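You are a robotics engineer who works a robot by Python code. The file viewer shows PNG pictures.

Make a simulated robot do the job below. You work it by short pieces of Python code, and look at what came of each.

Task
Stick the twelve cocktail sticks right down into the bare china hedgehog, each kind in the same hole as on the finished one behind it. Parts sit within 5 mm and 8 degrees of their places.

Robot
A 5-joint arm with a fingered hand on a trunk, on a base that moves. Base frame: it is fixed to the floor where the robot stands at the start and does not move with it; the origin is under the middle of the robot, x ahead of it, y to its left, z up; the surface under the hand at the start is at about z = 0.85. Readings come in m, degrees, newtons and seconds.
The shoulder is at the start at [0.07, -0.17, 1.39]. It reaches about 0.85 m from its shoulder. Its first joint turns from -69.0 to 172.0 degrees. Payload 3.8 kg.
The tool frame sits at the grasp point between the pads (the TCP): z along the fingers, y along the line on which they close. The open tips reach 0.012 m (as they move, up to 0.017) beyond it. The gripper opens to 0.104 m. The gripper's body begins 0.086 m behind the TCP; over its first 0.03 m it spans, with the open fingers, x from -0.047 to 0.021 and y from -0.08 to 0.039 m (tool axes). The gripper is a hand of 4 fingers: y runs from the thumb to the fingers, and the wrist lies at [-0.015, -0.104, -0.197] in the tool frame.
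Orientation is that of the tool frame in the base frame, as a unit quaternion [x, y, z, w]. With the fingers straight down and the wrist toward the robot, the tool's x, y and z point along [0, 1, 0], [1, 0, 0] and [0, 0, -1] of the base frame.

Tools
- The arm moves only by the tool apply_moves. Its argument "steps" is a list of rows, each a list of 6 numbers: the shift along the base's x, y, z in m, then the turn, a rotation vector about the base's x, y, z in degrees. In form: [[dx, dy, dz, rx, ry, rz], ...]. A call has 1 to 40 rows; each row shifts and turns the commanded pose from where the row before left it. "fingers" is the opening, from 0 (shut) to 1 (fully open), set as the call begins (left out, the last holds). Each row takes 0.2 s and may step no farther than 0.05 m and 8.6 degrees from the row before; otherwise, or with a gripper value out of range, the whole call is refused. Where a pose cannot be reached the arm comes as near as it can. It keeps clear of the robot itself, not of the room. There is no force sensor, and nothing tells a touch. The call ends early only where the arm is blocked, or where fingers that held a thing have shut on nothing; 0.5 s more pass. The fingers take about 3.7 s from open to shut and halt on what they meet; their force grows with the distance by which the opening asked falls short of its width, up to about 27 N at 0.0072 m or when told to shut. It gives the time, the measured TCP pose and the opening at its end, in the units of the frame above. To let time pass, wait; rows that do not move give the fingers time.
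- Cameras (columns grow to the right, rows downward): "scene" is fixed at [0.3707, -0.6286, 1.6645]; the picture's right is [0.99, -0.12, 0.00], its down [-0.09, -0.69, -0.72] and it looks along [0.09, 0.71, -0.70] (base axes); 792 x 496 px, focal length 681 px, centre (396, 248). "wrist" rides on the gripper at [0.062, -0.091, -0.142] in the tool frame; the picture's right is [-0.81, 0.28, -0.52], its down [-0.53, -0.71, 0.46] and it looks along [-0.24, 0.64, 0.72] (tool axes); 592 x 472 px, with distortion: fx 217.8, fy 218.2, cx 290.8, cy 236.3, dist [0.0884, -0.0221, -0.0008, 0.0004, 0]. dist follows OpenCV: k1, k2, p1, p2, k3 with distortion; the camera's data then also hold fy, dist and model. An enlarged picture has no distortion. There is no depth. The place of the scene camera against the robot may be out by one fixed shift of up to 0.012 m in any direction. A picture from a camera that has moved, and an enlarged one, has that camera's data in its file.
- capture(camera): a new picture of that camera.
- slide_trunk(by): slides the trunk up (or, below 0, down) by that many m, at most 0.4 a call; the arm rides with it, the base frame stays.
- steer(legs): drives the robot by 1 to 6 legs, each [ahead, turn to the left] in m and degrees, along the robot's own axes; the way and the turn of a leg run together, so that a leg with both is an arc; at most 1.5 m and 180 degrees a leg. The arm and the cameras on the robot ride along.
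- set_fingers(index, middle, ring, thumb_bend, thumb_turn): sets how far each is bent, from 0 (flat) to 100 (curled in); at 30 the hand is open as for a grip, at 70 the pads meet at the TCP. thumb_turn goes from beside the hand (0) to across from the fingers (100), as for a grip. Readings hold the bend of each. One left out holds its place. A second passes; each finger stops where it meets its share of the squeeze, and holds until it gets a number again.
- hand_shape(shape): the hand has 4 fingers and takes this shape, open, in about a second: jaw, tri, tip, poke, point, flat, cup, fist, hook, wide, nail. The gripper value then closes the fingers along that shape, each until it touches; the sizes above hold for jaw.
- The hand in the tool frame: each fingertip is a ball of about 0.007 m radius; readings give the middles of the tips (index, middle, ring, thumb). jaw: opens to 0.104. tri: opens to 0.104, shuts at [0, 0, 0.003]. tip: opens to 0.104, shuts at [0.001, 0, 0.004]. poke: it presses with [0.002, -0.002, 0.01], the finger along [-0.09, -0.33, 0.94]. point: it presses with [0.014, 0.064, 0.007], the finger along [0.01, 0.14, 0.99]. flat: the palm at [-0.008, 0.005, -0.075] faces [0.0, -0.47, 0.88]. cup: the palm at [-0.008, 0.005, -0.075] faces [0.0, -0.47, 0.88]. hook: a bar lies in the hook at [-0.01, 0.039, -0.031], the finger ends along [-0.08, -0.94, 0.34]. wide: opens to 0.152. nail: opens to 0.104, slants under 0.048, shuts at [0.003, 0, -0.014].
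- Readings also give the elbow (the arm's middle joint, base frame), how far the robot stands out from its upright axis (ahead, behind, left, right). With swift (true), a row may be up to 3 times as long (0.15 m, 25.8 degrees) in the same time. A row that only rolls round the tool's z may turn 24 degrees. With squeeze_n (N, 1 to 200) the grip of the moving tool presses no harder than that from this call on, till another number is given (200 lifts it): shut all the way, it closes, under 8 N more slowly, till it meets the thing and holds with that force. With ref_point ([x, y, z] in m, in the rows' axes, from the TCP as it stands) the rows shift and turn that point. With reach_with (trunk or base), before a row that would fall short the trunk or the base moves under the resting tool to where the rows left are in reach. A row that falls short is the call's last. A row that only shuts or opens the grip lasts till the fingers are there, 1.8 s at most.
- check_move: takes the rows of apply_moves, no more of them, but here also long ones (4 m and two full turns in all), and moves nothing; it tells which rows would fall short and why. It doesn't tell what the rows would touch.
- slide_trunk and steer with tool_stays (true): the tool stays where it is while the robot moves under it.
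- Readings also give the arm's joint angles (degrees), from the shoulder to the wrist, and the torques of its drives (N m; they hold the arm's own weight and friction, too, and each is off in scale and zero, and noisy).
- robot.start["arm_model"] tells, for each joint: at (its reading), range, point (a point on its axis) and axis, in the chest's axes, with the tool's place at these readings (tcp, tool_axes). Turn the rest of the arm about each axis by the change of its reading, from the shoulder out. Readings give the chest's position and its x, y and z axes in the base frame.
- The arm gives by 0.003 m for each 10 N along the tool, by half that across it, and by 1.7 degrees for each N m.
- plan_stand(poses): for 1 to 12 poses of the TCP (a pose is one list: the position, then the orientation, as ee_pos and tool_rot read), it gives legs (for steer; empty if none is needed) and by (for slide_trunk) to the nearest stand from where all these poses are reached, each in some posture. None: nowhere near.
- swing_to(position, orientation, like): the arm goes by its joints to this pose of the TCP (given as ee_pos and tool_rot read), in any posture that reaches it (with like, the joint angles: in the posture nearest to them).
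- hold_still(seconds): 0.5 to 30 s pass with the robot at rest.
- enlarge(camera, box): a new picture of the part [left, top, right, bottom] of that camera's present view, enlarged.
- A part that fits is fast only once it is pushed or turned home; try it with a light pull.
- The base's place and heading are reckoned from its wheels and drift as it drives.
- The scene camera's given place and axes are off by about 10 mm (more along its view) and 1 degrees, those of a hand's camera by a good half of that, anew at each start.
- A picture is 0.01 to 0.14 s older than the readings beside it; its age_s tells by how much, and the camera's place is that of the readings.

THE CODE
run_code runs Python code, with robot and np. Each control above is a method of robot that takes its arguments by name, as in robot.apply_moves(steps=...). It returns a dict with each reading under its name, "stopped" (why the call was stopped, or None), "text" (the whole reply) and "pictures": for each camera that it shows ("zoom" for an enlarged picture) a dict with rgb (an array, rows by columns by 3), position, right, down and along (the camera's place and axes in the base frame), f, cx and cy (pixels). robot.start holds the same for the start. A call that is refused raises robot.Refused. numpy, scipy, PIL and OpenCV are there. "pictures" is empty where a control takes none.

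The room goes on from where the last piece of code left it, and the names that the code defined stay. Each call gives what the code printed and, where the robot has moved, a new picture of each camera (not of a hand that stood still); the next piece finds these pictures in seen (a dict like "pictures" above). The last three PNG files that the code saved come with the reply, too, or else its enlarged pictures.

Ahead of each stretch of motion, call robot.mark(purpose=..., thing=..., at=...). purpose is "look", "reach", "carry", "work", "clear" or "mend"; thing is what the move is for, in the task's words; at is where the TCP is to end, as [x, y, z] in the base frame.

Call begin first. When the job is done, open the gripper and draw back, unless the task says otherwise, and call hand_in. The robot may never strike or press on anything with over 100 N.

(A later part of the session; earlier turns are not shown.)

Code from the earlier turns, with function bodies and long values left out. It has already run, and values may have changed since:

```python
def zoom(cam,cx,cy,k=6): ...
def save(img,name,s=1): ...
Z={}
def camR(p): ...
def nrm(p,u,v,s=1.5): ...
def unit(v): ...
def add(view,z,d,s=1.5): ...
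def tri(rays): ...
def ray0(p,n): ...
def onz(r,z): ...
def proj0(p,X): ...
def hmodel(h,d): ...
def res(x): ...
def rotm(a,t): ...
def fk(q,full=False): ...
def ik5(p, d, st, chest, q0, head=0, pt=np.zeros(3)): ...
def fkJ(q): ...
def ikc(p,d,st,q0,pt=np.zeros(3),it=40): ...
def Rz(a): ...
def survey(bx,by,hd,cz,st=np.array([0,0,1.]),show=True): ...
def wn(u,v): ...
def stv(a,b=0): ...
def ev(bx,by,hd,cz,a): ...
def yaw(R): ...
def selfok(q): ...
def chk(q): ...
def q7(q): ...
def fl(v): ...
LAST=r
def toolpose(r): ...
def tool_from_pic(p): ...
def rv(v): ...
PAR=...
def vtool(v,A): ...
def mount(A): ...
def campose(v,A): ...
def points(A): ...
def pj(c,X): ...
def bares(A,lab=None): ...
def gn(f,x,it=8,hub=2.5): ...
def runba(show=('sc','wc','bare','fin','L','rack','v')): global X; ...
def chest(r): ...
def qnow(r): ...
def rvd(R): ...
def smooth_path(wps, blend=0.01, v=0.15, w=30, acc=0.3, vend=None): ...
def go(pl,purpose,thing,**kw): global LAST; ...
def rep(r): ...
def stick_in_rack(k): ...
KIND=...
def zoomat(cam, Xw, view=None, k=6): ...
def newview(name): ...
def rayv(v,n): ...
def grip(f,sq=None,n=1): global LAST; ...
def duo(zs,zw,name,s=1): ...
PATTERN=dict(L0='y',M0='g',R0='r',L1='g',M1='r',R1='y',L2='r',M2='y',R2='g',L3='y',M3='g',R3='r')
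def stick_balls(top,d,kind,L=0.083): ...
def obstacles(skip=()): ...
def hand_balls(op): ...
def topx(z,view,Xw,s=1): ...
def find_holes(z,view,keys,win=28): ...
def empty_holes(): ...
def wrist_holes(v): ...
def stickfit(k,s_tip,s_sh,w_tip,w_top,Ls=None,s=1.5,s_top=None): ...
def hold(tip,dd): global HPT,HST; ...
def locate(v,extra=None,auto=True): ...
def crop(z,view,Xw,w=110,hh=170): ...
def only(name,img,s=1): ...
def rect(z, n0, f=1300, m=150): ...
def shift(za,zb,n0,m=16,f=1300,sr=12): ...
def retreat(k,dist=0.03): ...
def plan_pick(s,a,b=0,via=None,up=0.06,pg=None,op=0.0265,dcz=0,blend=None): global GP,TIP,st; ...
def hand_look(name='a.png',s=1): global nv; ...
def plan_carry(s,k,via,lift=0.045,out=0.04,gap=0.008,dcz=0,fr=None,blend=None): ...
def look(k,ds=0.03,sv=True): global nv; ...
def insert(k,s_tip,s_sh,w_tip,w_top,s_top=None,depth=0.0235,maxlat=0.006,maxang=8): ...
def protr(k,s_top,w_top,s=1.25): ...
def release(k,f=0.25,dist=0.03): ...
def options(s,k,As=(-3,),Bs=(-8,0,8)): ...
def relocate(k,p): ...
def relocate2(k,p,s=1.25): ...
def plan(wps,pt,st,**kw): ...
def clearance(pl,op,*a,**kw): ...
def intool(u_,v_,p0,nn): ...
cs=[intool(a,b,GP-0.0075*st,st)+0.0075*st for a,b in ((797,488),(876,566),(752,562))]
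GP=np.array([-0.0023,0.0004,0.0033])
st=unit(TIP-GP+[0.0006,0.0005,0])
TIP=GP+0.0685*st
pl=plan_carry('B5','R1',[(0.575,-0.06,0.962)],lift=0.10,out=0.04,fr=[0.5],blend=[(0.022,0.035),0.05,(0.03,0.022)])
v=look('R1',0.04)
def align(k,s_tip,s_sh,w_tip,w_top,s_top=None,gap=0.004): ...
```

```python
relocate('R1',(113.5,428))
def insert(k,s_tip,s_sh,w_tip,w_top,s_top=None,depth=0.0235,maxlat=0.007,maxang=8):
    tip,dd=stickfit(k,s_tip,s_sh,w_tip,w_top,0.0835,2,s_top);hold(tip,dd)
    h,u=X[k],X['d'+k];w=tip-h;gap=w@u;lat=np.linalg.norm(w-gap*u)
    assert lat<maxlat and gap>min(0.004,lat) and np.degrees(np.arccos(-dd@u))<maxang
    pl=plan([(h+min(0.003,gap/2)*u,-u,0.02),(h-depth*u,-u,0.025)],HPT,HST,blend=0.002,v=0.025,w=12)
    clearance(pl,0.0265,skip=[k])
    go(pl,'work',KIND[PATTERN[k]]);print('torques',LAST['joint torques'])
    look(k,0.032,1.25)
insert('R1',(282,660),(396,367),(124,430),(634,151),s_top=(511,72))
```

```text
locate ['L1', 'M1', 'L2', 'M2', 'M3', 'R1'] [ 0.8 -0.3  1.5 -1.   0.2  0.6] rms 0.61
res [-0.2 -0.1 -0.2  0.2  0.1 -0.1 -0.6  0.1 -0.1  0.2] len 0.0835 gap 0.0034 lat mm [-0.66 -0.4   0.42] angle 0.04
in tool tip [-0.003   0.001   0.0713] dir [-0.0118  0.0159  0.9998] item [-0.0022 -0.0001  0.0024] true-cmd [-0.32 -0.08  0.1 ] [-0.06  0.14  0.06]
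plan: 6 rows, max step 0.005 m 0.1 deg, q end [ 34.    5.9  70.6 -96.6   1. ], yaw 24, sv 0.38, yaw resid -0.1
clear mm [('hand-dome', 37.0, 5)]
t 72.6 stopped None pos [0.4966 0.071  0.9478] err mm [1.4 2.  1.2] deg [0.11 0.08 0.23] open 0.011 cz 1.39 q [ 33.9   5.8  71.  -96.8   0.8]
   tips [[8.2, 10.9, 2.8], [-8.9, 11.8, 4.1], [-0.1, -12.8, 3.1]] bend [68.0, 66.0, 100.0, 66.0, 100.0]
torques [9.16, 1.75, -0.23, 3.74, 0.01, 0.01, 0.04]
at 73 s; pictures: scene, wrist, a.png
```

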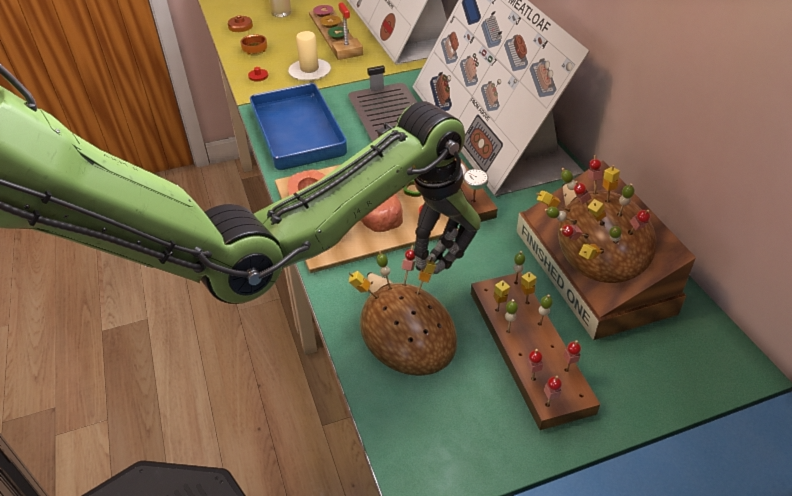

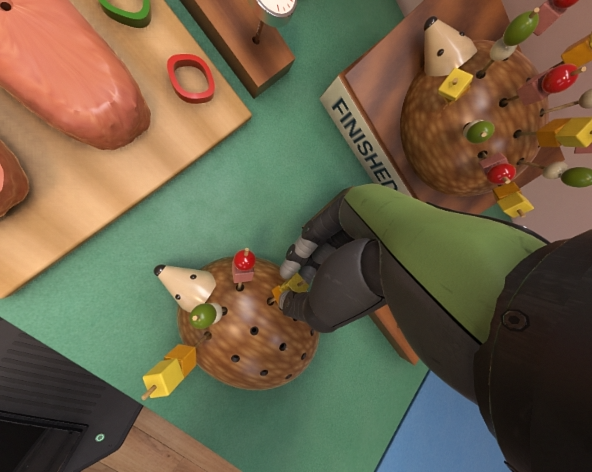

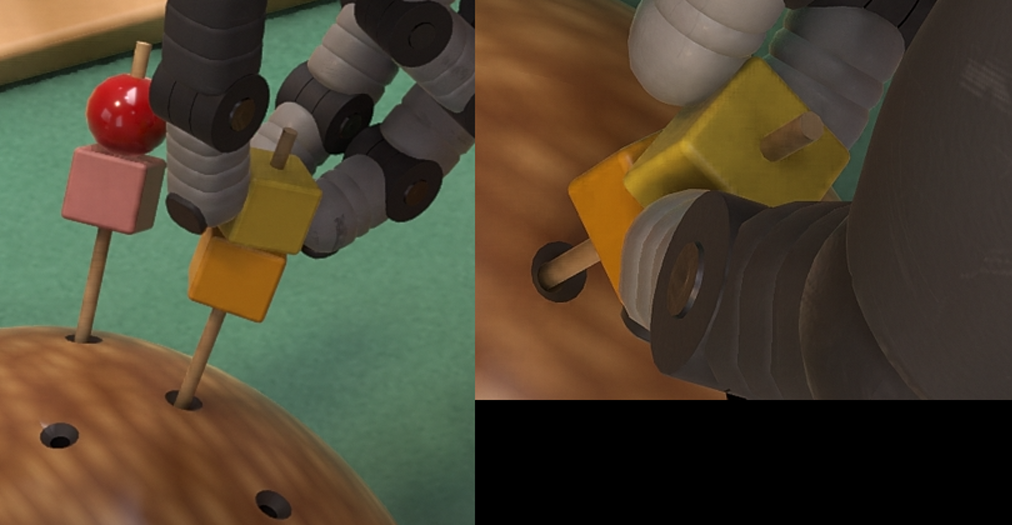

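```python
relocate2('R1',(559,272));o=protr('R1',(290,131),(810,127));assert o<0.063
release('R1',0.29)
def take(pl,kind,f=None):
    assert pl['clear']>1.5
    go(pl,'reach',KIND[kind],**({} if f is None else dict(fingers=f)))
    r=grip(0,8);ft=np.array(r['fingertips'])
    hand_look('a.png',0.75)
    assert 0.019<(ft[0,1]+ft[1,1])/2-ft[3,1]<0.031 and abs(ft[0,1]-ft[1,1])<0.006
OFF=np.array([0.0,0.0005,0.0008])
pl=plan_pick('A4',-3,0,pg=[0,0.0005,0.0033],up=0.055)
take(pl,'r',0.25)
pl=plan_carry('A4','M1',[(0.53,-0.045,0.96)],out=0.045)
assert pl['clear']>3
go(pl,'carry',KIND['r']);v=look('M1',0.04);locate(v)
```

```text
locate ['L1', 'M1', 'M2', 'L2', 'R1'] [ 0.2  0.8  0.3 -0.3  0.2  0.4] rms 0.32
out 0.0616 lat [ 0.4  0.7 -0.4] miss 0.14
t 74.0 stopped None pos [0.4934 0.0697 0.947 ] err mm [-1.8  0.7  0.4] deg [0.11 0.08 0.23] open 0.0289 cz 1.39 q [ 33.9   5.8  71.  -96.8   0.8]
   tips [[8.4, 21.3, 4.8], [-7.4, 23.4, 4.1], [0.3, -22.9, 3.3]] bend [59.0, 58.0, 95.0, 59.0, 100.0]
plan: 4 rows, max step 0.011 m 0.2 deg, q end [ 38.2   5.7  68.3 -98.4   0.2], yaw 24, sv 0.43, yaw resid 0.0
clear mm [('hand-dome', 38.1, 0)]
t 75.1 stopped None pos [0.5077 0.0794 0.9719] err mm [-1.1  0.3  0.4] deg [0.14 0.01 0.18] open 0.0289 cz 1.39 q [ 37.9   5.6  68.9 -98.7   0.1]
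   tips [[8.4, 21.3, 4.8], [-7.4, 23.4, 4.1], [0.3, -22.9, 3.3]] bend [59.0, 58.0, 95.0, 59.0, 100.0]
plan: 16 rows, max step 0.022 m 5.6 deg, q end [ 16.7  26.7  78.4 -61.7  39.5], yaw -9, sv 0.44, yaw resid 0.0
clear mm [('hand-B4', 6.0, 15), ('hand-A5', 12.4, 15), ('hand-R1', 13.6, 0), ('hand-dome', 67.7, 0)]
t 78.8 stopped None pos [ 0.6112 -0.1011  0.9267] err mm [ 0.7  2.4 -0.2] deg [ 0.11  0.27 -0.01] open 0.0244 cz 1.39 q [ 16.8  26.6  78.7 -62.1  39.5]
   tips [[8.5, 20.5, 3.6], [-8.0, 19.8, 4.1], [0.3, -21.1, 3.5]] bend [60.0, 60.0, 95.0, 61.0, 100.0]
t 80.5 stopped None pos [ 0.6108 -0.1024  0.9269] err mm [ 0.3  1.1 -0. ] deg [ 0.1   0.11 -0.09] open 0.0119 cz 1.39 q [ 16.8  26.6  78.7 -62.1  39.5]
   tips [[8.1, 10.4, 4.0], [-8.5, 14.2, 4.1], [0.1, -13.9, 3.1]] bend [67.0, 65.0, 98.0, 66.0, 100.0]
plan: 17 rows, max step 0.026 m 5.7 deg, q end [  7.3   7.1 114.3 -82.4   0.1], yaw 30, sv 0.43, yaw resid 0.0
clear mm [('hand-B4', 12.5, 0), ('hand-A5', 13.6, 0), ('stick-dome', 23.4, 14), ('hand-dome', 114.7, 0)]
t 84.4 stopped None pos [0.4468 0.0532 0.989 ] err mm [-0.5  1.7  0.2] deg [ 0.06  0.31 -0.11] open 0.0108 cz 1.39 q [  7.4   7.  114.4 -82.8   0.1]
   tips [[8.1, 10.4, 4.0], [-8.2, 14.6, 3.8], [0.0, -11.9, 3.0]] bend [67.0, 65.0, 100.0, 66.0, 100.0]
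locate ['L1', 'M1', 'M2', 'L2', 'L3'] [ 2.2  1.2  0.6  0.8 -0.8  0.5] rms 0.87
at 84 s; pictures: scene, wrist, a.png, s.png, w.png
```

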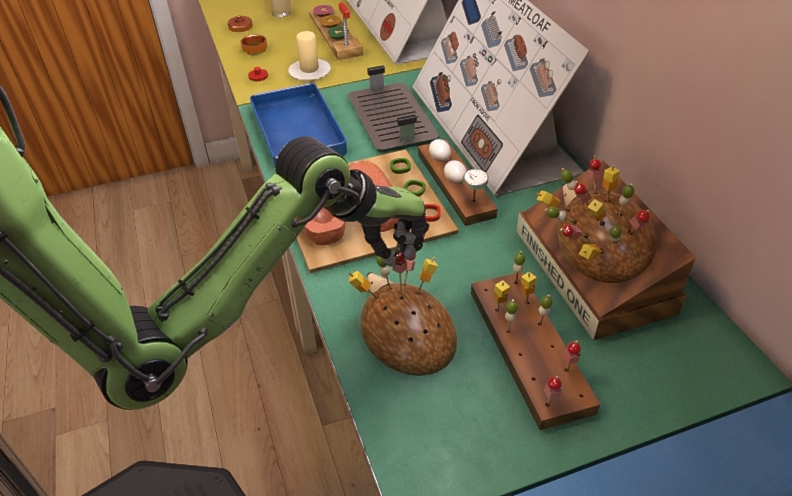

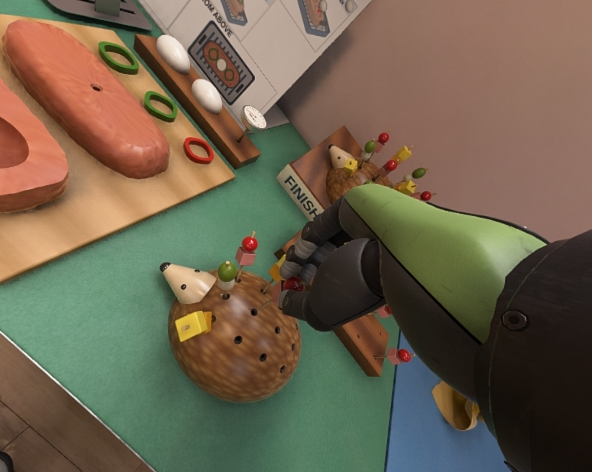

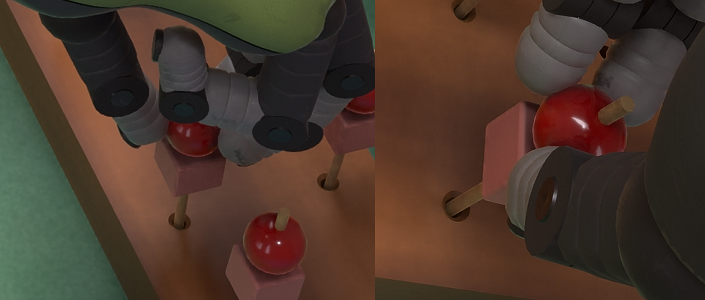

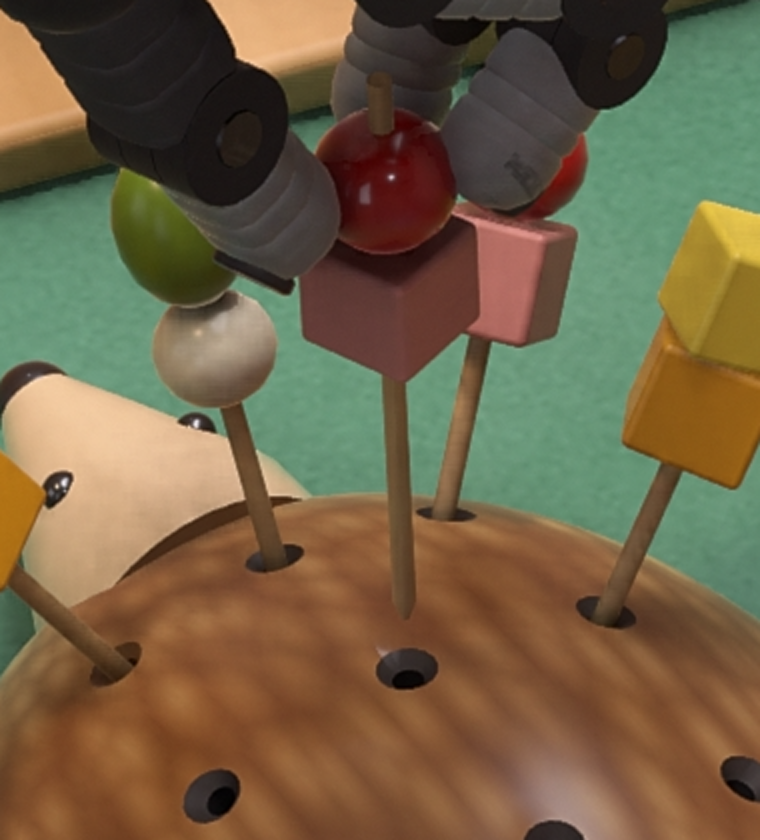

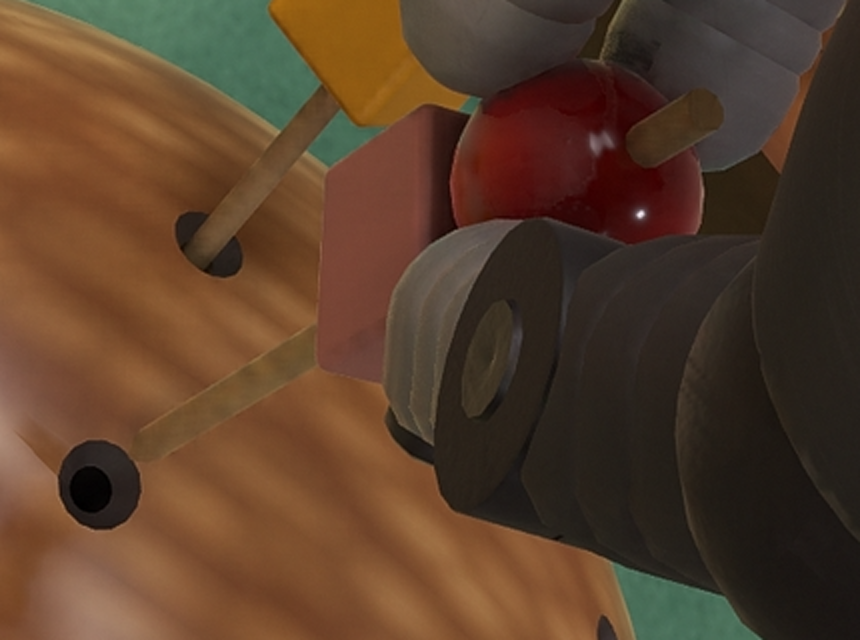

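```python
insert('M1',(405.5,620),(395,385),(135,452),(704,109),s_top=(380,78))
```

```text
res [ 0.5 -0.9 -1.1  2.7  0.7 -0.5  0.3  0.7 -1.8  0.8] len 0.0837 gap 0.0076 lat mm [ 0.52  0.6  -0.04] angle 2.58
in tool tip [-0.0001 -0.0044  0.0722] dir [ 0.0299 -0.0791  0.9964] item [-0.0022  0.001   0.0035] true-cmd [1.24 1.05 0.93] [0.06 0.28 0.01]
plan: 8 rows, max step 0.005 m 1.8 deg, q end [  3.6   7.  111.3 -74.1  -2.8], yaw 33, sv 0.45, yaw resid -0.0
clear mm [('hand-R1', 6.5, 7), ('hand-M0', 19.5, 7), ('hand-dome', 37.3, 7)]
t 86.4 stopped None pos [0.4457 0.0495 0.959 ] err mm [0.5 1.3 1.3] deg [ 0.14 -0.08  0.27] open 0.0115 cz 1.3892 q [  3.7   6.9 111.5 -74.2  -3. ]
   tips [[8.1, 9.4, 4.4], [-8.7, 11.9, 4.4], [-0.3, -13.2, 2.5]] bend [68.0, 65.0, 100.0, 66.0, 100.0]
torques [3.67, 1.88, 0.37, 4.0, 0.02, 0.67, 0.02]
at 86 s; pictures: scene, wrist, a.png
```

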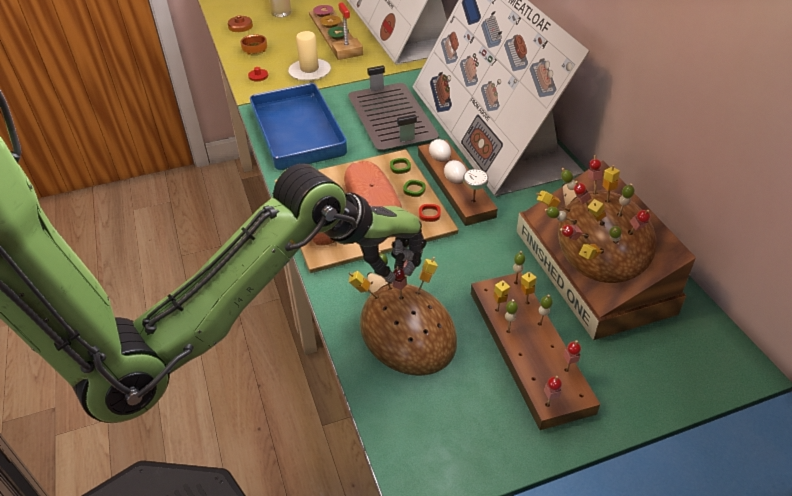

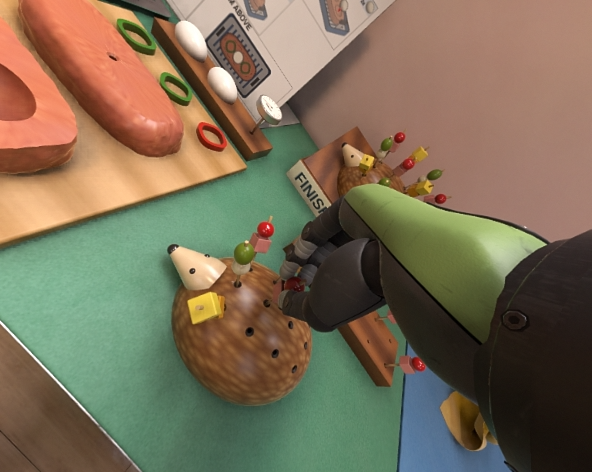

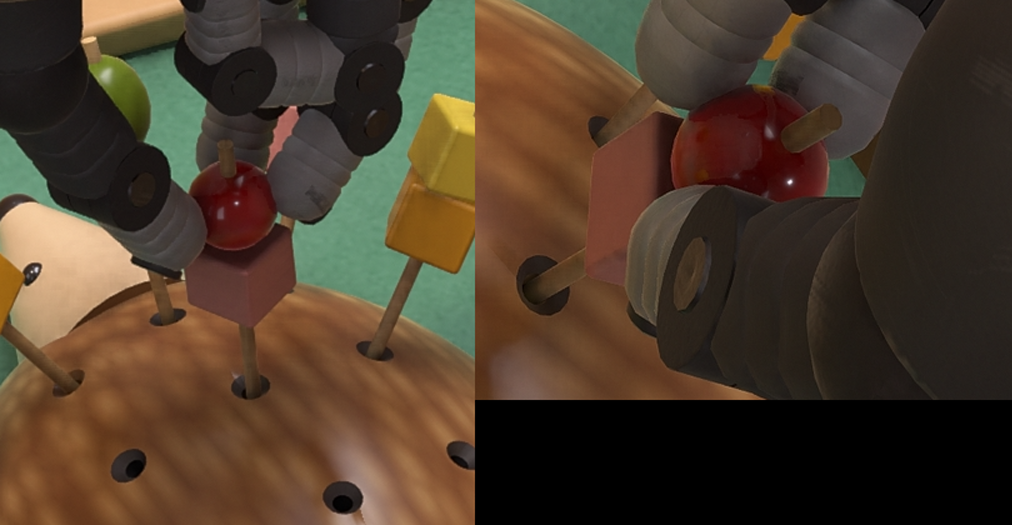

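```python
relocate2('M1',(543.5,285));o=protr('M1',(226,145),(828,118));assert o<0.063
release('M1',0.25,0.033)
OFF=np.array([0.0003,0.0008,0.0008])
pl=plan_pick('B2',-4,0,pg=[0,0.0005,0.0033],up=0.05)
take(pl,'g')
pl=plan_carry('B2','L1',[(0.605,-0.05,0.955),(0.47,-0.03,0.96)],lift=0.05,out=0.035,fr=[0.1,0.55])
assert pl['clear']>3
go(pl,'carry',KIND['g']);v=look('L1',0.04);locate(v)
```

```text
locate ['L1', 'L2', 'L3', 'M1'] [ 0.3  0.2 -0.3  1.   0.5 -0.1] rms 0.48
out 0.0614 lat [ 0.2 -0.4  0. ] miss 0.31
t 87.8 stopped None pos [0.4464 0.0497 0.9572] err mm [ 1.2  1.5 -0.5] deg [-0.05  0.03  0.15] open 0.0278 cz 1.3898 q [  3.6   6.9 111.4 -74.1  -3. ]
   tips [[9.3, 20.0, 3.9], [-8.9, 19.9, 4.4], [0.1, -21.0, 3.0]] bend [61.0, 60.0, 95.0, 59.0, 100.0]
plan: 4 rows, max step 0.012 m 0.3 deg, q end [  6.    6.2 115.7 -80.8  -4.2], yaw 34, sv 0.50, yaw resid 0.2
clear mm [('hand-R1', 7.3, 0), ('hand-M0', 19.1, 0), ('hand-dome', 38.5, 0)]
t 89.0 stopped None pos [0.4422 0.0547 0.9908] err mm [-0.2  0.   0.7] deg [ 0.2  -0.04 -0.06] open 0.0278 cz 1.3898 q [  6.    6.2 115.8 -80.8  -4. ]
   tips [[9.3, 20.0, 3.9], [-7.3, 20.6, 3.7], [0.1, -21.0, 3.0]] bend [61.0, 60.0, 95.0, 59.0, 100.0]
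plan: 14 rows, max step 0.027 m 5.3 deg, q end [ 34.   18.   57.2 -57.5  27.6], yaw -2, sv 0.43, yaw resid 0.1
clear mm [('hand-A2', 8.0, 13), ('hand-finL3', 9.1, 10), ('hand-M1', 12.7, 1), ('hand-dome', 69.8, 0)]
t 92.3 stopped None pos [ 0.652  -0.0131  0.9282] err mm [-0.8 -0.9  1.2] deg [ 0.09  0.08 -0.16] open 0.0278 cz 1.3898 q [ 33.9  18.1  57.6 -57.9  27.8]
   tips [[9.3, 20.0, 3.9], [-7.3, 20.6, 3.7], [0.1, -21.0, 3.0]] bend [61.0, 60.0, 95.0, 59.0, 100.0]
t 94.0 stopped None pos [ 0.6521 -0.0136  0.9281] err mm [-0.7 -1.4  1.1] deg [ 0.09  0.08 -0.16] open 0.01 cz 1.3898 q [ 33.9  18.1  57.6 -57.8  27.8]
   tips [[8.5, 10.9, 4.5], [-8.0, 10.5, 3.4], [0.4, -13.8, 2.3]] bend [66.0, 67.0, 98.0, 65.0, 100.0]
plan: 21 rows, max step 0.025 m 7.6 deg, q end [-21.6  10.6 123.4 -34.8  -4.1], yaw 44, sv 0.34, yaw resid 0.0
clear mm [('hand-finL3', 11.8, 3), ('hand-A2', 14.5, 0), ('stick-dome', 24.0, 18), ('hand-dome', 118.5, 0)]
t 98.5 stopped None pos [0.3861 0.0253 0.9757] err mm [-1.2  1.5  1.3] deg [0.14 0.15 0.01] open 0.0109 cz 1.3898 q [-21.7  10.6 123.7 -34.9  -3.8]
   tips [[8.5, 11.1, 3.0], [-7.6, 9.3, 3.2], [0.4, -13.8, 2.3]] bend [67.0, 68.0, 100.0, 65.0, 100.0]
locate ['L1', 'L2'] [ 0.8  0.6  0.7  0.5 -0.5  0.2] rms 0.54
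at 99 s; pictures: scene, wrist, a.png, s.png, w.png
```

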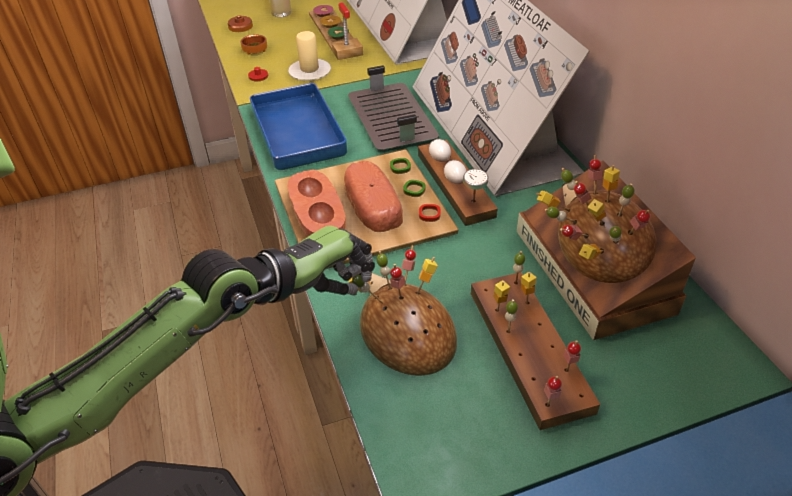

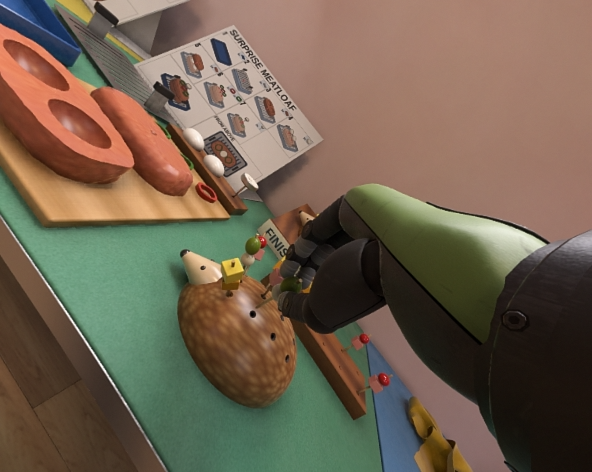

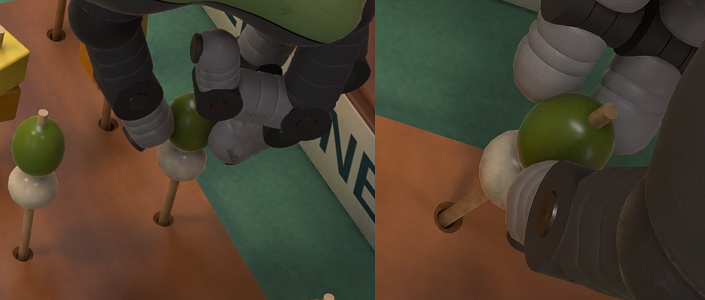

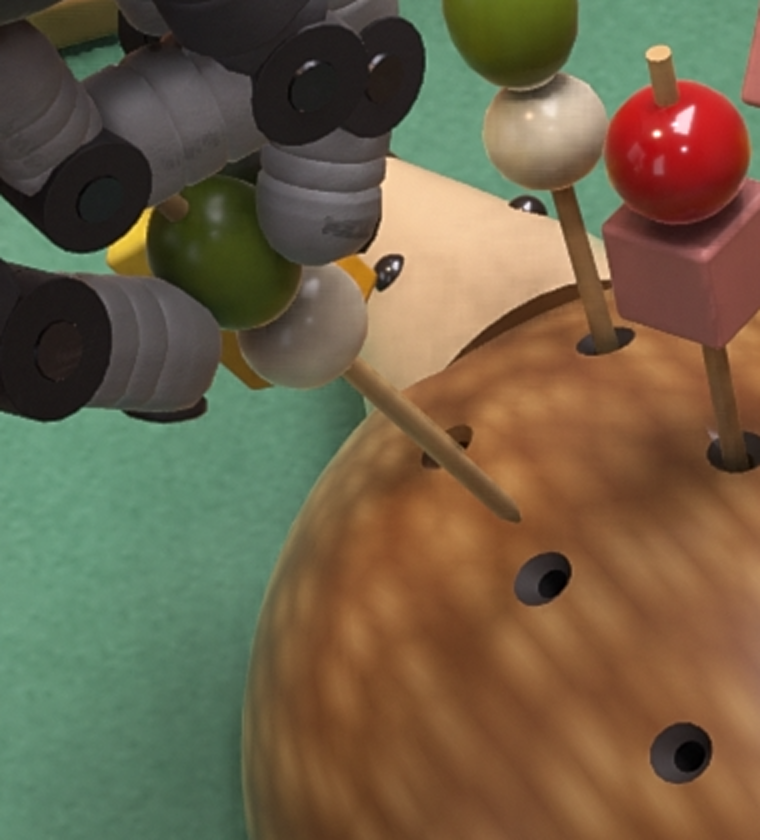

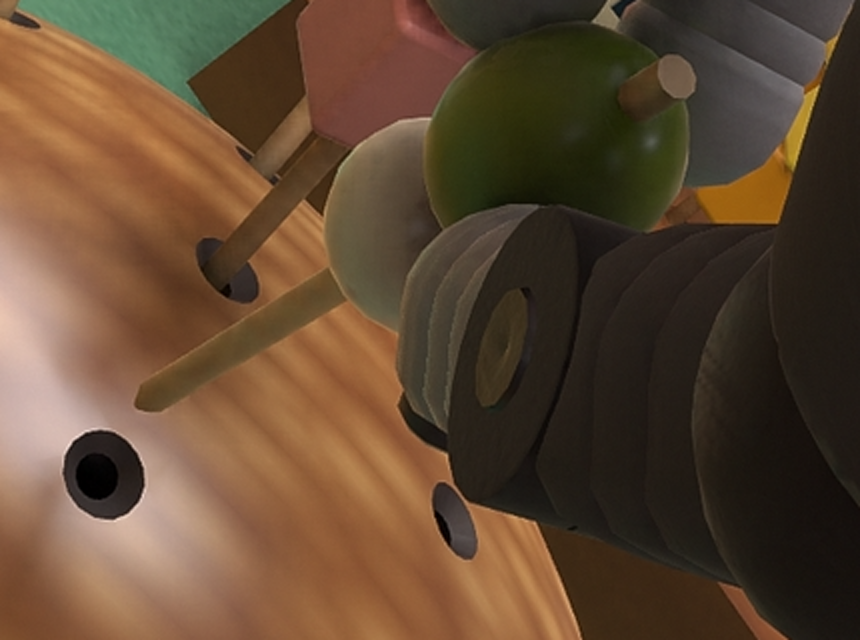

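```python
insert('L1',(519,519),(356,372),(139,404),(676,77))
```

```text
res [-0.7 -0.3 -1.1 -0.6  0.3 -0.3  0.3  0.5] len 0.0836 gap 0.0081 lat mm [1.3  3.48 1.02] angle 1.55
in tool tip [ 0.0011 -0.0033  0.0736] dir [ 0.0134 -0.0493  0.9987] item [0.0002 0.0001 0.0048] true-cmd [0.07 1.55 2.96] [ 0.22 -0.02 -0.11]
plan: 8 rows, max step 0.005 m 0.9 deg, q end [-19.2  10.1 116.8 -31.8  -5.6], yaw 44, sv 0.37, yaw resid 0.0
clear mm [('hand-M1', 9.3, 7), ('hand-L0', 14.2, 7), ('hand-dome', 37.4, 7)]
t 100.5 stopped None pos [0.4002 0.0247 0.9482] err mm [-1.1  0.   2.1] deg [-0.17 -0.19  0.1 ] open 0.011 cz 1.3888 q [-19.3  10.  117.1 -32.   -5.9]
   tips [[8.5, 11.1, 3.0], [-7.6, 9.3, 3.2], [0.4, -13.8, 2.3]] bend [67.0, 68.0, 100.0, 65.0, 100.0]
torques [0.38, 1.54, 0.09, 3.52, -0.01, 0.85, -0.03]
at 101 s; pictures: scene, wrist, a.png
```

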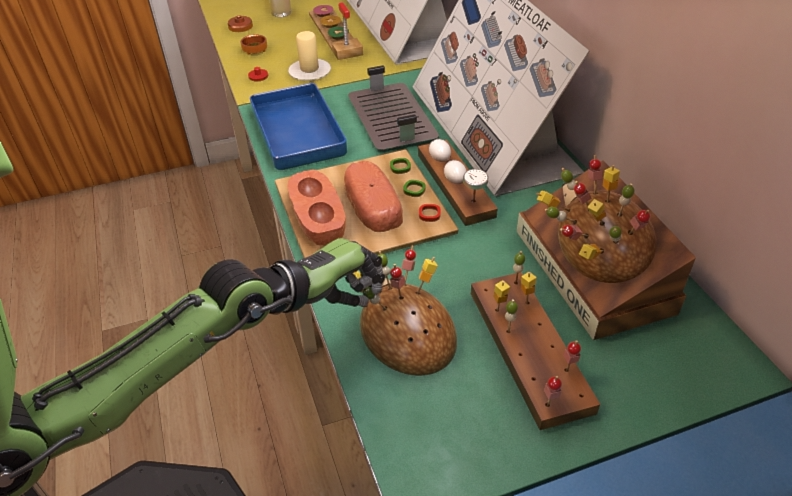

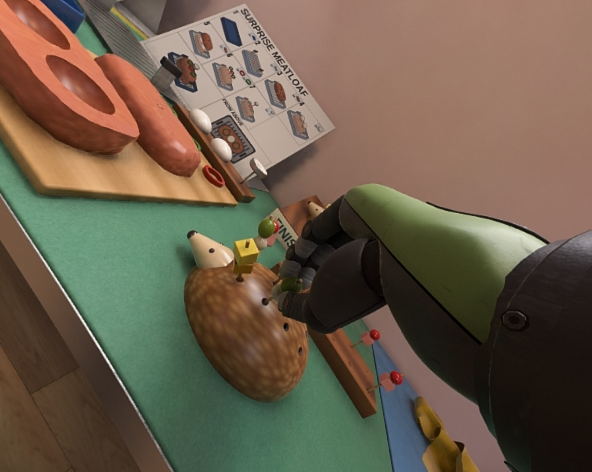

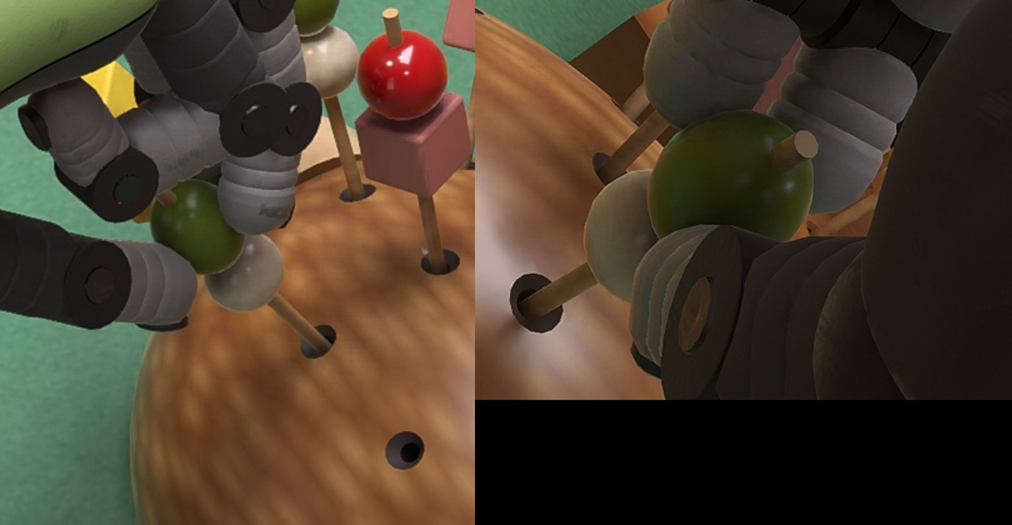

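```python
relocate2('L1',(537,303));o=protr('L1',(198,227),(730,190));assert o<0.0485
release('L1',0.26,0.03)
g,d=stick_in_rack('A2')
pl=plan_pick('A2',-4,0,pg=[0,0.0005,0.0033],via=[((0.385,0.012,1.008),0.1),((0.51,-0.01,1.015),0.6),(g-OFF-0.055*d,1)],blend=[0.03,0.06,(0.035,0.026)])
take(pl,'g')
pl=plan_carry('A2','R2',[(0.56,0.0,0.945)],lift=0.045,out=0.035)
assert pl['clear']>3
go(pl,'carry',KIND['g']);v=look('R2',0.04);locate(v)
```

```text
locate ['L1'] [ 1.3  1.7  2.4  0.5 -0.7  0.2] rms 1.45
out 0.0468 lat [-0.1 -0.3 -0.1] miss 0.18
t 101.9 stopped None pos [0.4001 0.026  0.9462] err mm [-1.2  1.3  0.1] deg [ 0.27 -0.1   0.01] open 0.0269 cz 1.3888 q [-19.4  10.2 116.8 -31.5  -5.4]
   tips [[9.8, 19.8, 4.4], [-8.2, 19.6, 3.6], [-0.7, -21.0, 3.5]] bend [60.0, 60.0, 96.0, 60.0, 100.0]
plan: 4 rows, max step 0.011 m 0.2 deg, q end [-22.   10.5 124.  -36.4  -5.7], yaw 45, sv 0.42, yaw resid 0.0
clear mm [('hand-M1', 10.3, 0), ('hand-L0', 14.1, 0), ('hand-dome', 38.5, 0)]
t 103.0 stopped None pos [0.3846 0.021  0.972 ] err mm [-0.  -0.7  1. ] deg [ 0.04  0.11 -0.11] open 0.0273 cz 1.3888 q [-21.7  10.6 123.9 -36.7  -5.4]
   tips [[9.8, 19.8, 4.4], [-8.2, 19.6, 3.6], [-0.7, -21.0, 3.5]] bend [60.0, 60.0, 95.0, 60.0, 100.0]
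plan: 17 rows, max step 0.024 m 5.5 deg, q end [ 22.6  17.9  76.2 -63.5  21.9], yaw 6, sv 0.40, yaw resid 0.0
clear mm [('hand-L1', 14.2, 0), ('hand-A1', 17.4, 16), ('hand-B1', 18.3, 16), ('hand-dome', 69.0, 0)]
t 106.9 stopped None pos [ 0.6021 -0.0137  0.9278] err mm [0.7 0.6 0.8] deg [-0.03  0.27 -0.04] open 0.0273 cz 1.3888 q [ 23.   17.8  75.6 -63.5  21.9]
   tips [[9.8, 19.8, 4.4], [-8.2, 19.6, 3.6], [-0.7, -21.0, 3.5]] bend [60.0, 60.0, 95.0, 60.0, 100.0]
t 108.4 stopped None pos [ 0.6022 -0.0138  0.9282] err mm [0.8 0.5 1.2] deg [-0.1   0.02 -0.04] open 0.0103 cz 1.3888 q [ 22.9  17.8  75.7 -63.5  21.9]
   tips [[9.6, 12.4, 3.9], [-9.6, 11.1, 4.5], [0.4, -12.9, 3.4]] bend [66.0, 67.0, 97.0, 65.0, 100.0]
plan: 15 rows, max step 0.013 m 3.7 deg, q end [ 34.   11.7  75.2 -99.9  23.4], yaw -1, sv 0.42, yaw resid -0.0
clear mm [('hand-A1', 13.6, 0), ('stick-dome', 23.1, 12)]
t 111.7 stopped None pos [0.5274 0.0293 0.9768] err mm [-0.5 -0.1  2.6] deg [0.05 0.08 0.23] open 0.0112 cz 1.3888 q [ 34.2  11.7  75.  -99.8  23.4]
   tips [[9.6, 12.4, 3.9], [-9.6, 11.1, 4.5], [0.4, -12.9, 3.4]] bend [67.0, 67.0, 100.0, 65.0, 100.0]
locate ['L2', 'M2', 'R2', 'M3'] [ 0.4  0.2  0.8 -0.   0.6  0.7] rms 0.45
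at 112 s; pictures: scene, wrist, a.png, s.png, w.png
```

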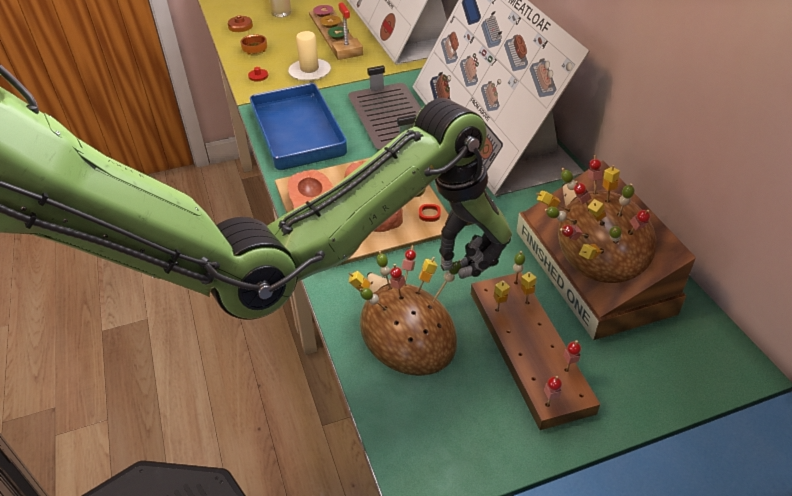

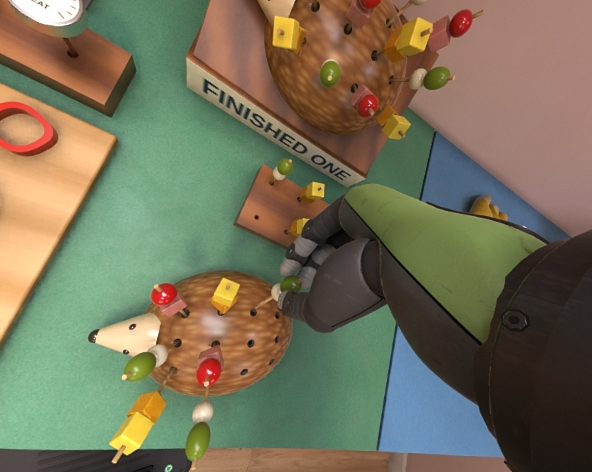

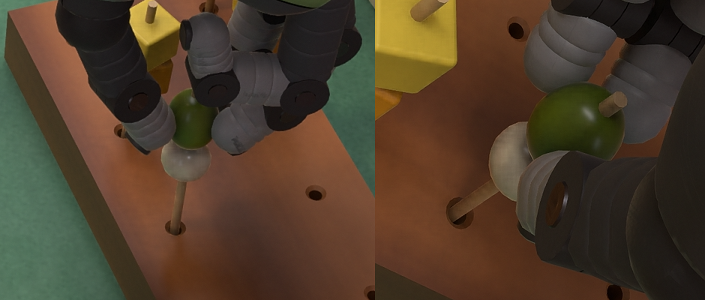

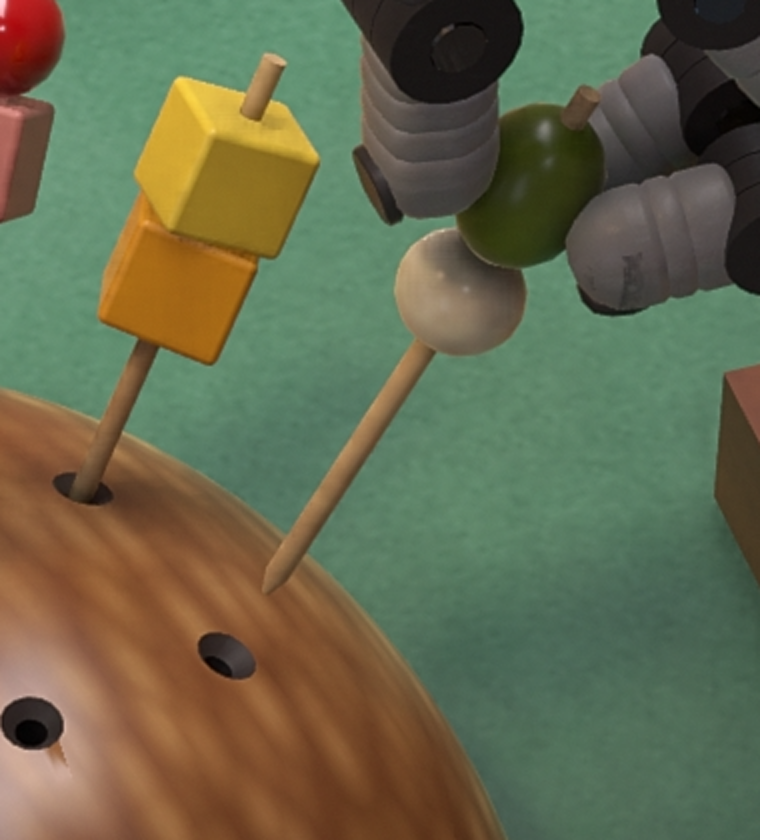

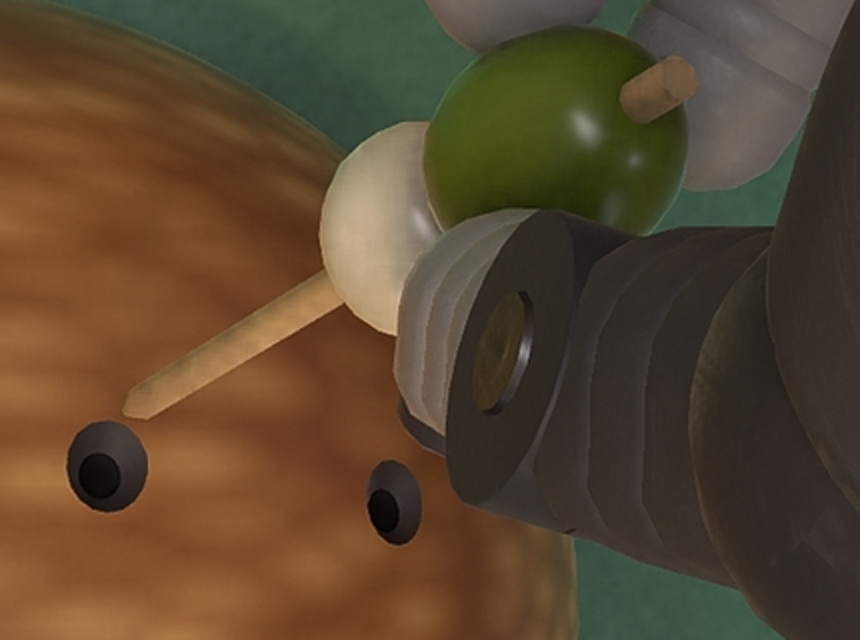

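```python
insert('R2',(265.5,592),(424,347),(127,411),(679,77),s_top=(589,93))
options('B1','M2',(-3,0),(0,5));options('A1','M2',(-4,),(0,6));options('A1','L3',(-4,),(0,6))
```

```text
res [ 0.1 -0.5 -0.2  0.3 -0.1 -0.2 -0.4 -0.2 -0.   0.6] len 0.0836 gap 0.0089 lat mm [ 1.11  2.62 -0.85] angle 1.61
in tool tip [ 0.0025 -0.0037  0.072 ] dir [ 0.0221 -0.0545  0.9983] item [0.0009 0.0001 0.0032] true-cmd [0.61 0.71 2.  ] [0.16 0.01 0.13]
plan: 8 rows, max step 0.005 m 0.9 deg, q end [ 30.8  11.2  75.2 -97.5  22.2], yaw 0, sv 0.42, yaw resid -0.0
clear mm [('hand-dome', 37.1, 7)]
t 113.8 stopped None pos [0.5135 0.0268 0.9487] err mm [1.  1.2 2.8] deg [ 0.03 -0.06 -0.34] open 0.0124 cz 1.3888 q [ 31.1  11.2  74.8 -97.4  22.5]
   tips [[8.7, 11.7, 2.6], [-8.6, 11.0, 3.0], [0.4, -13.1, 1.9]] bend [67.0, 68.0, 100.0, 65.0, 100.0]
torques [7.73, 2.03, 0.05, 3.58, -0.03, -0.15, -0.01]
B1 a -3 b 0 [ 31.  14.  62. -53.  14.] yaw 13 0.49 clear mm [('hand-A1', -2.0, 0), ('hand-finL2', 4.3, 0), ('hand-finL3', 19.5, 0), ('hand-B0', 19.9, 0), ('hand-dome', 101.1, 0)]
     M2 [  8.  17. 117. -92.  39.] yaw -3 0.44      M2 [  4.  15. 111. -80.  36.] yaw 1 0.45  clear mm [('hand-dome', 39.8, 0)]
B1 a -3 b 5 [ 32.  14.  62. -53.   6.] yaw 20 0.49 clear mm [('hand-A1', -2.0, 0), ('hand-finL2', 4.9, 0), ('hand-B0', 17.6, 0), ('hand-dome', 101.5, 0)]
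     M2 [  9.  16. 117. -91.  30.] yaw 4 0.44      M2 [  4.  15. 111. -80.  27.] yaw 8 0.45  clear mm [('hand-dome', 40.0, 0)]
B1 a 0 b 0 [ 34.  14.  60. -56.  15.] yaw 11 0.45 clear mm [('hand-A1', -0.3, 0), ('hand-finL2', 3.1, 0), ('hand-finL3', 17.8, 0), ('hand-dome', 102.5, 0)]
     M2 [ 11.  16. 116. -96.  41.] yaw -7 0.41      M2 [  6.  15. 110. -84.  38.] yaw -2 0.42  clear mm [('hand-dome', 40.4, 0)]
B1 a 0 b 5 [ 34.  13.  59. -56.   6.] yaw 19 0.45 clear mm [('hand-A1', -0.4, 0), ('hand-finL2', 3.9, 0), ('hand-B0', 17.8, 0), ('hand-dome', 102.8, 0)]
     M2 [ 11.  16. 115. -96.  31.] yaw 1 0.41      M2 [  7.  14. 109. -84.  28.] yaw 5 0.42  clear mm [('hand-dome', 39.5, 0)]
A1 a -4 b 0 [ 25.  15.  75. -64.  25.] yaw 5 0.54 clear mm [('hand-B1', -6.0, 0), ('hand-dome', 64.7, 0)]
     M2 [  7.  17. 118. -91.  38.] yaw -2 0.45      M2 [  3.  15. 111. -78.  35.] yaw 2 0.46  clear mm [('hand-dome', 39.5, 0)]
A1 a -4 b 6 [ 25.  14.  74. -63.  15.] yaw 13 0.55 clear mm [('hand-B1', -3.9, 0), ('hand-dome', 65.0, 0)]
     M2 [  8.  16. 118. -90.  28.] yaw 6 0.45      M2 [  4.  15. 111. -78.  25.] yaw 10 0.46  clear mm [('hand-dome', 39.6, 0)]
A1 a -4 b 0 [ 25.  15.  75. -64.  25.] yaw 5 0.54 clear mm [('hand-B1', -6.0, 0), ('hand-dome', 64.7, 0)]
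     L3 [-32.  52. 107.   6.  54.] yaw 39 0.26      L3 [-24.  34. 106. -12.  56.] yaw 11 0.24  clear mm [('hand-dome', 40.0, 0)]
A1 a -4 b 6 [ 25.  14.  74. -63.  15.] yaw 13 0.55 clear mm [('hand-B1', -3.9, 0), ('hand-dome', 65.0, 0)]
     L3 [-32.  52. 107.   6.  44.] yaw 49 0.26      L3 [-24.  33. 107. -13.  46.] yaw 20 0.24  clear mm [('hand-dome', 40.2, 0)]
at 114 s; pictures: scene, wrist, a.png
```

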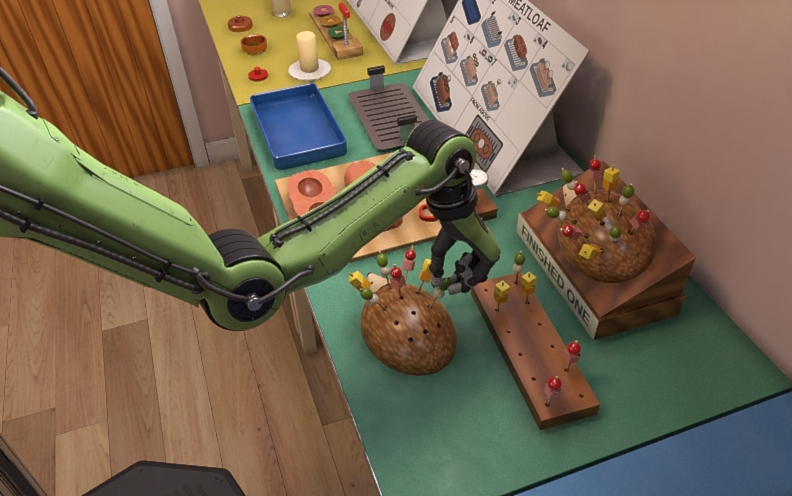

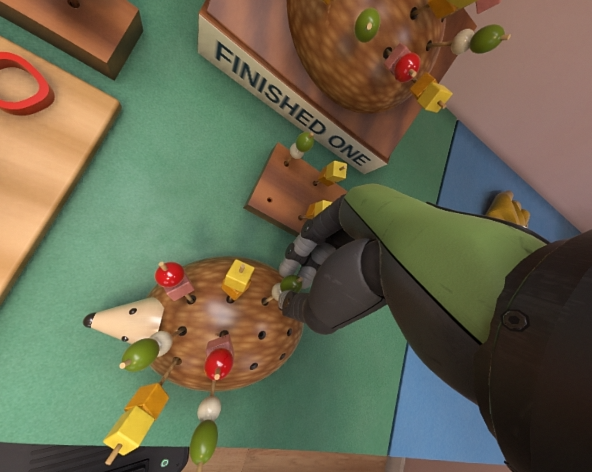

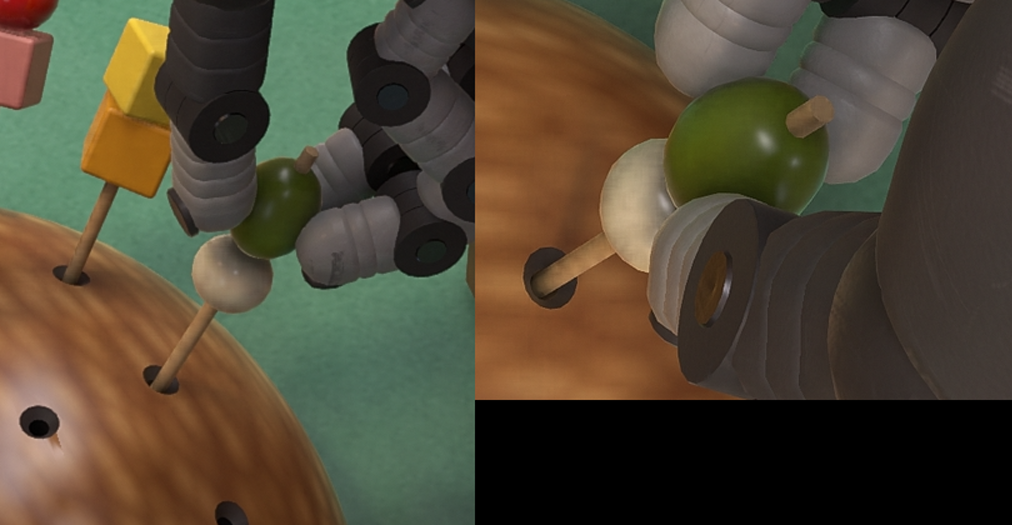

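```python
relocate2('R2',(550.5,278));o=protr('R2',(312,151),(821,109));assert o<0.063
release('R2',0.26,0.03)
g,d=stick_in_rack('B1')
pl=plan_pick('B1',-1,3,pg=[0,-0.0006,0.0045],via=[((0.575,0.02,0.975),0.55),(g-OFF-0.036*d,1)],blend=[0.03,(0.018,0.012)],op=0.0235)
print(pl['clear'])
if pl['clear']>0:
    go(pl,'reach',KIND['y'],fingers=0.225)
    hand_look('a.png',1.25)
```

```text
locate ['L2', 'M2', 'M3', 'R2'] [-0.4  0.5  1.1  0.1  1.2  1.1] rms 0.62
out 0.0616 lat [ 0.3  0.1 -0.2] miss 0.2
t 115.1 stopped None pos [0.5127 0.0261 0.9464] err mm [0.2 0.5 0.5] deg [ 0.13  0.04 -0.28] open 0.0283 cz 1.3888 q [ 31.   11.2  74.8 -97.4  22.5]
   tips [[9.4, 20.7, 4.1], [-8.2, 20.0, 2.7], [0.3, -20.7, 2.6]] bend [60.0, 60.0, 96.0, 59.0, 100.0]
plan: 4 rows, max step 0.011 m 0.1 deg, q end [ 34.8  11.7  73.1 -99.5  21.4], yaw 0, sv 0.49, yaw resid 0.0
clear mm [('hand-dome', 38.1, 0)]
t 116.2 stopped None pos [0.5283 0.0292 0.9722] err mm [-0.9  0.6  1.4] deg [ 0.06  0.06 -0.08] open 0.0291 cz 1.3888 q [ 34.9  11.6  73.  -99.4  21.6]
   tips [[9.2, 21.2, 3.5], [-8.2, 20.0, 2.7], [0.3, -20.7, 2.6]] bend [59.0, 60.0, 95.0, 59.0, 100.0]
plan: 12 rows, max step 0.019 m 4.8 deg, q end [ 33.2  13.7  60.1 -54.9   9.2], yaw 16, sv 0.46, yaw resid 0.0
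clear mm [('hand-A1', 1.1, 11), ('hand-finL2', 6.8, 8), ('hand-R2', 9.3, 1), ('hand-B0', 19.1, 11), ('hand-dome', 66.4, 0)]
1.1
t 119.2 stopped None pos [0.64   0.0353 0.9288] err mm [-0.9 -0.3  1. ] deg [ 0.09 -0.14  0.12] open 0.0257 cz 1.3888 q [ 33.3  13.7  59.8 -54.7   9.2]
   tips [[7.9, 18.6, 4.0], [-8.7, 18.3, 4.1], [-0.4, -20.0, 3.1]] bend [61.0, 61.0, 95.0, 60.0, 100.0]
at 119 s; pictures: scene, wrist, a.png
```

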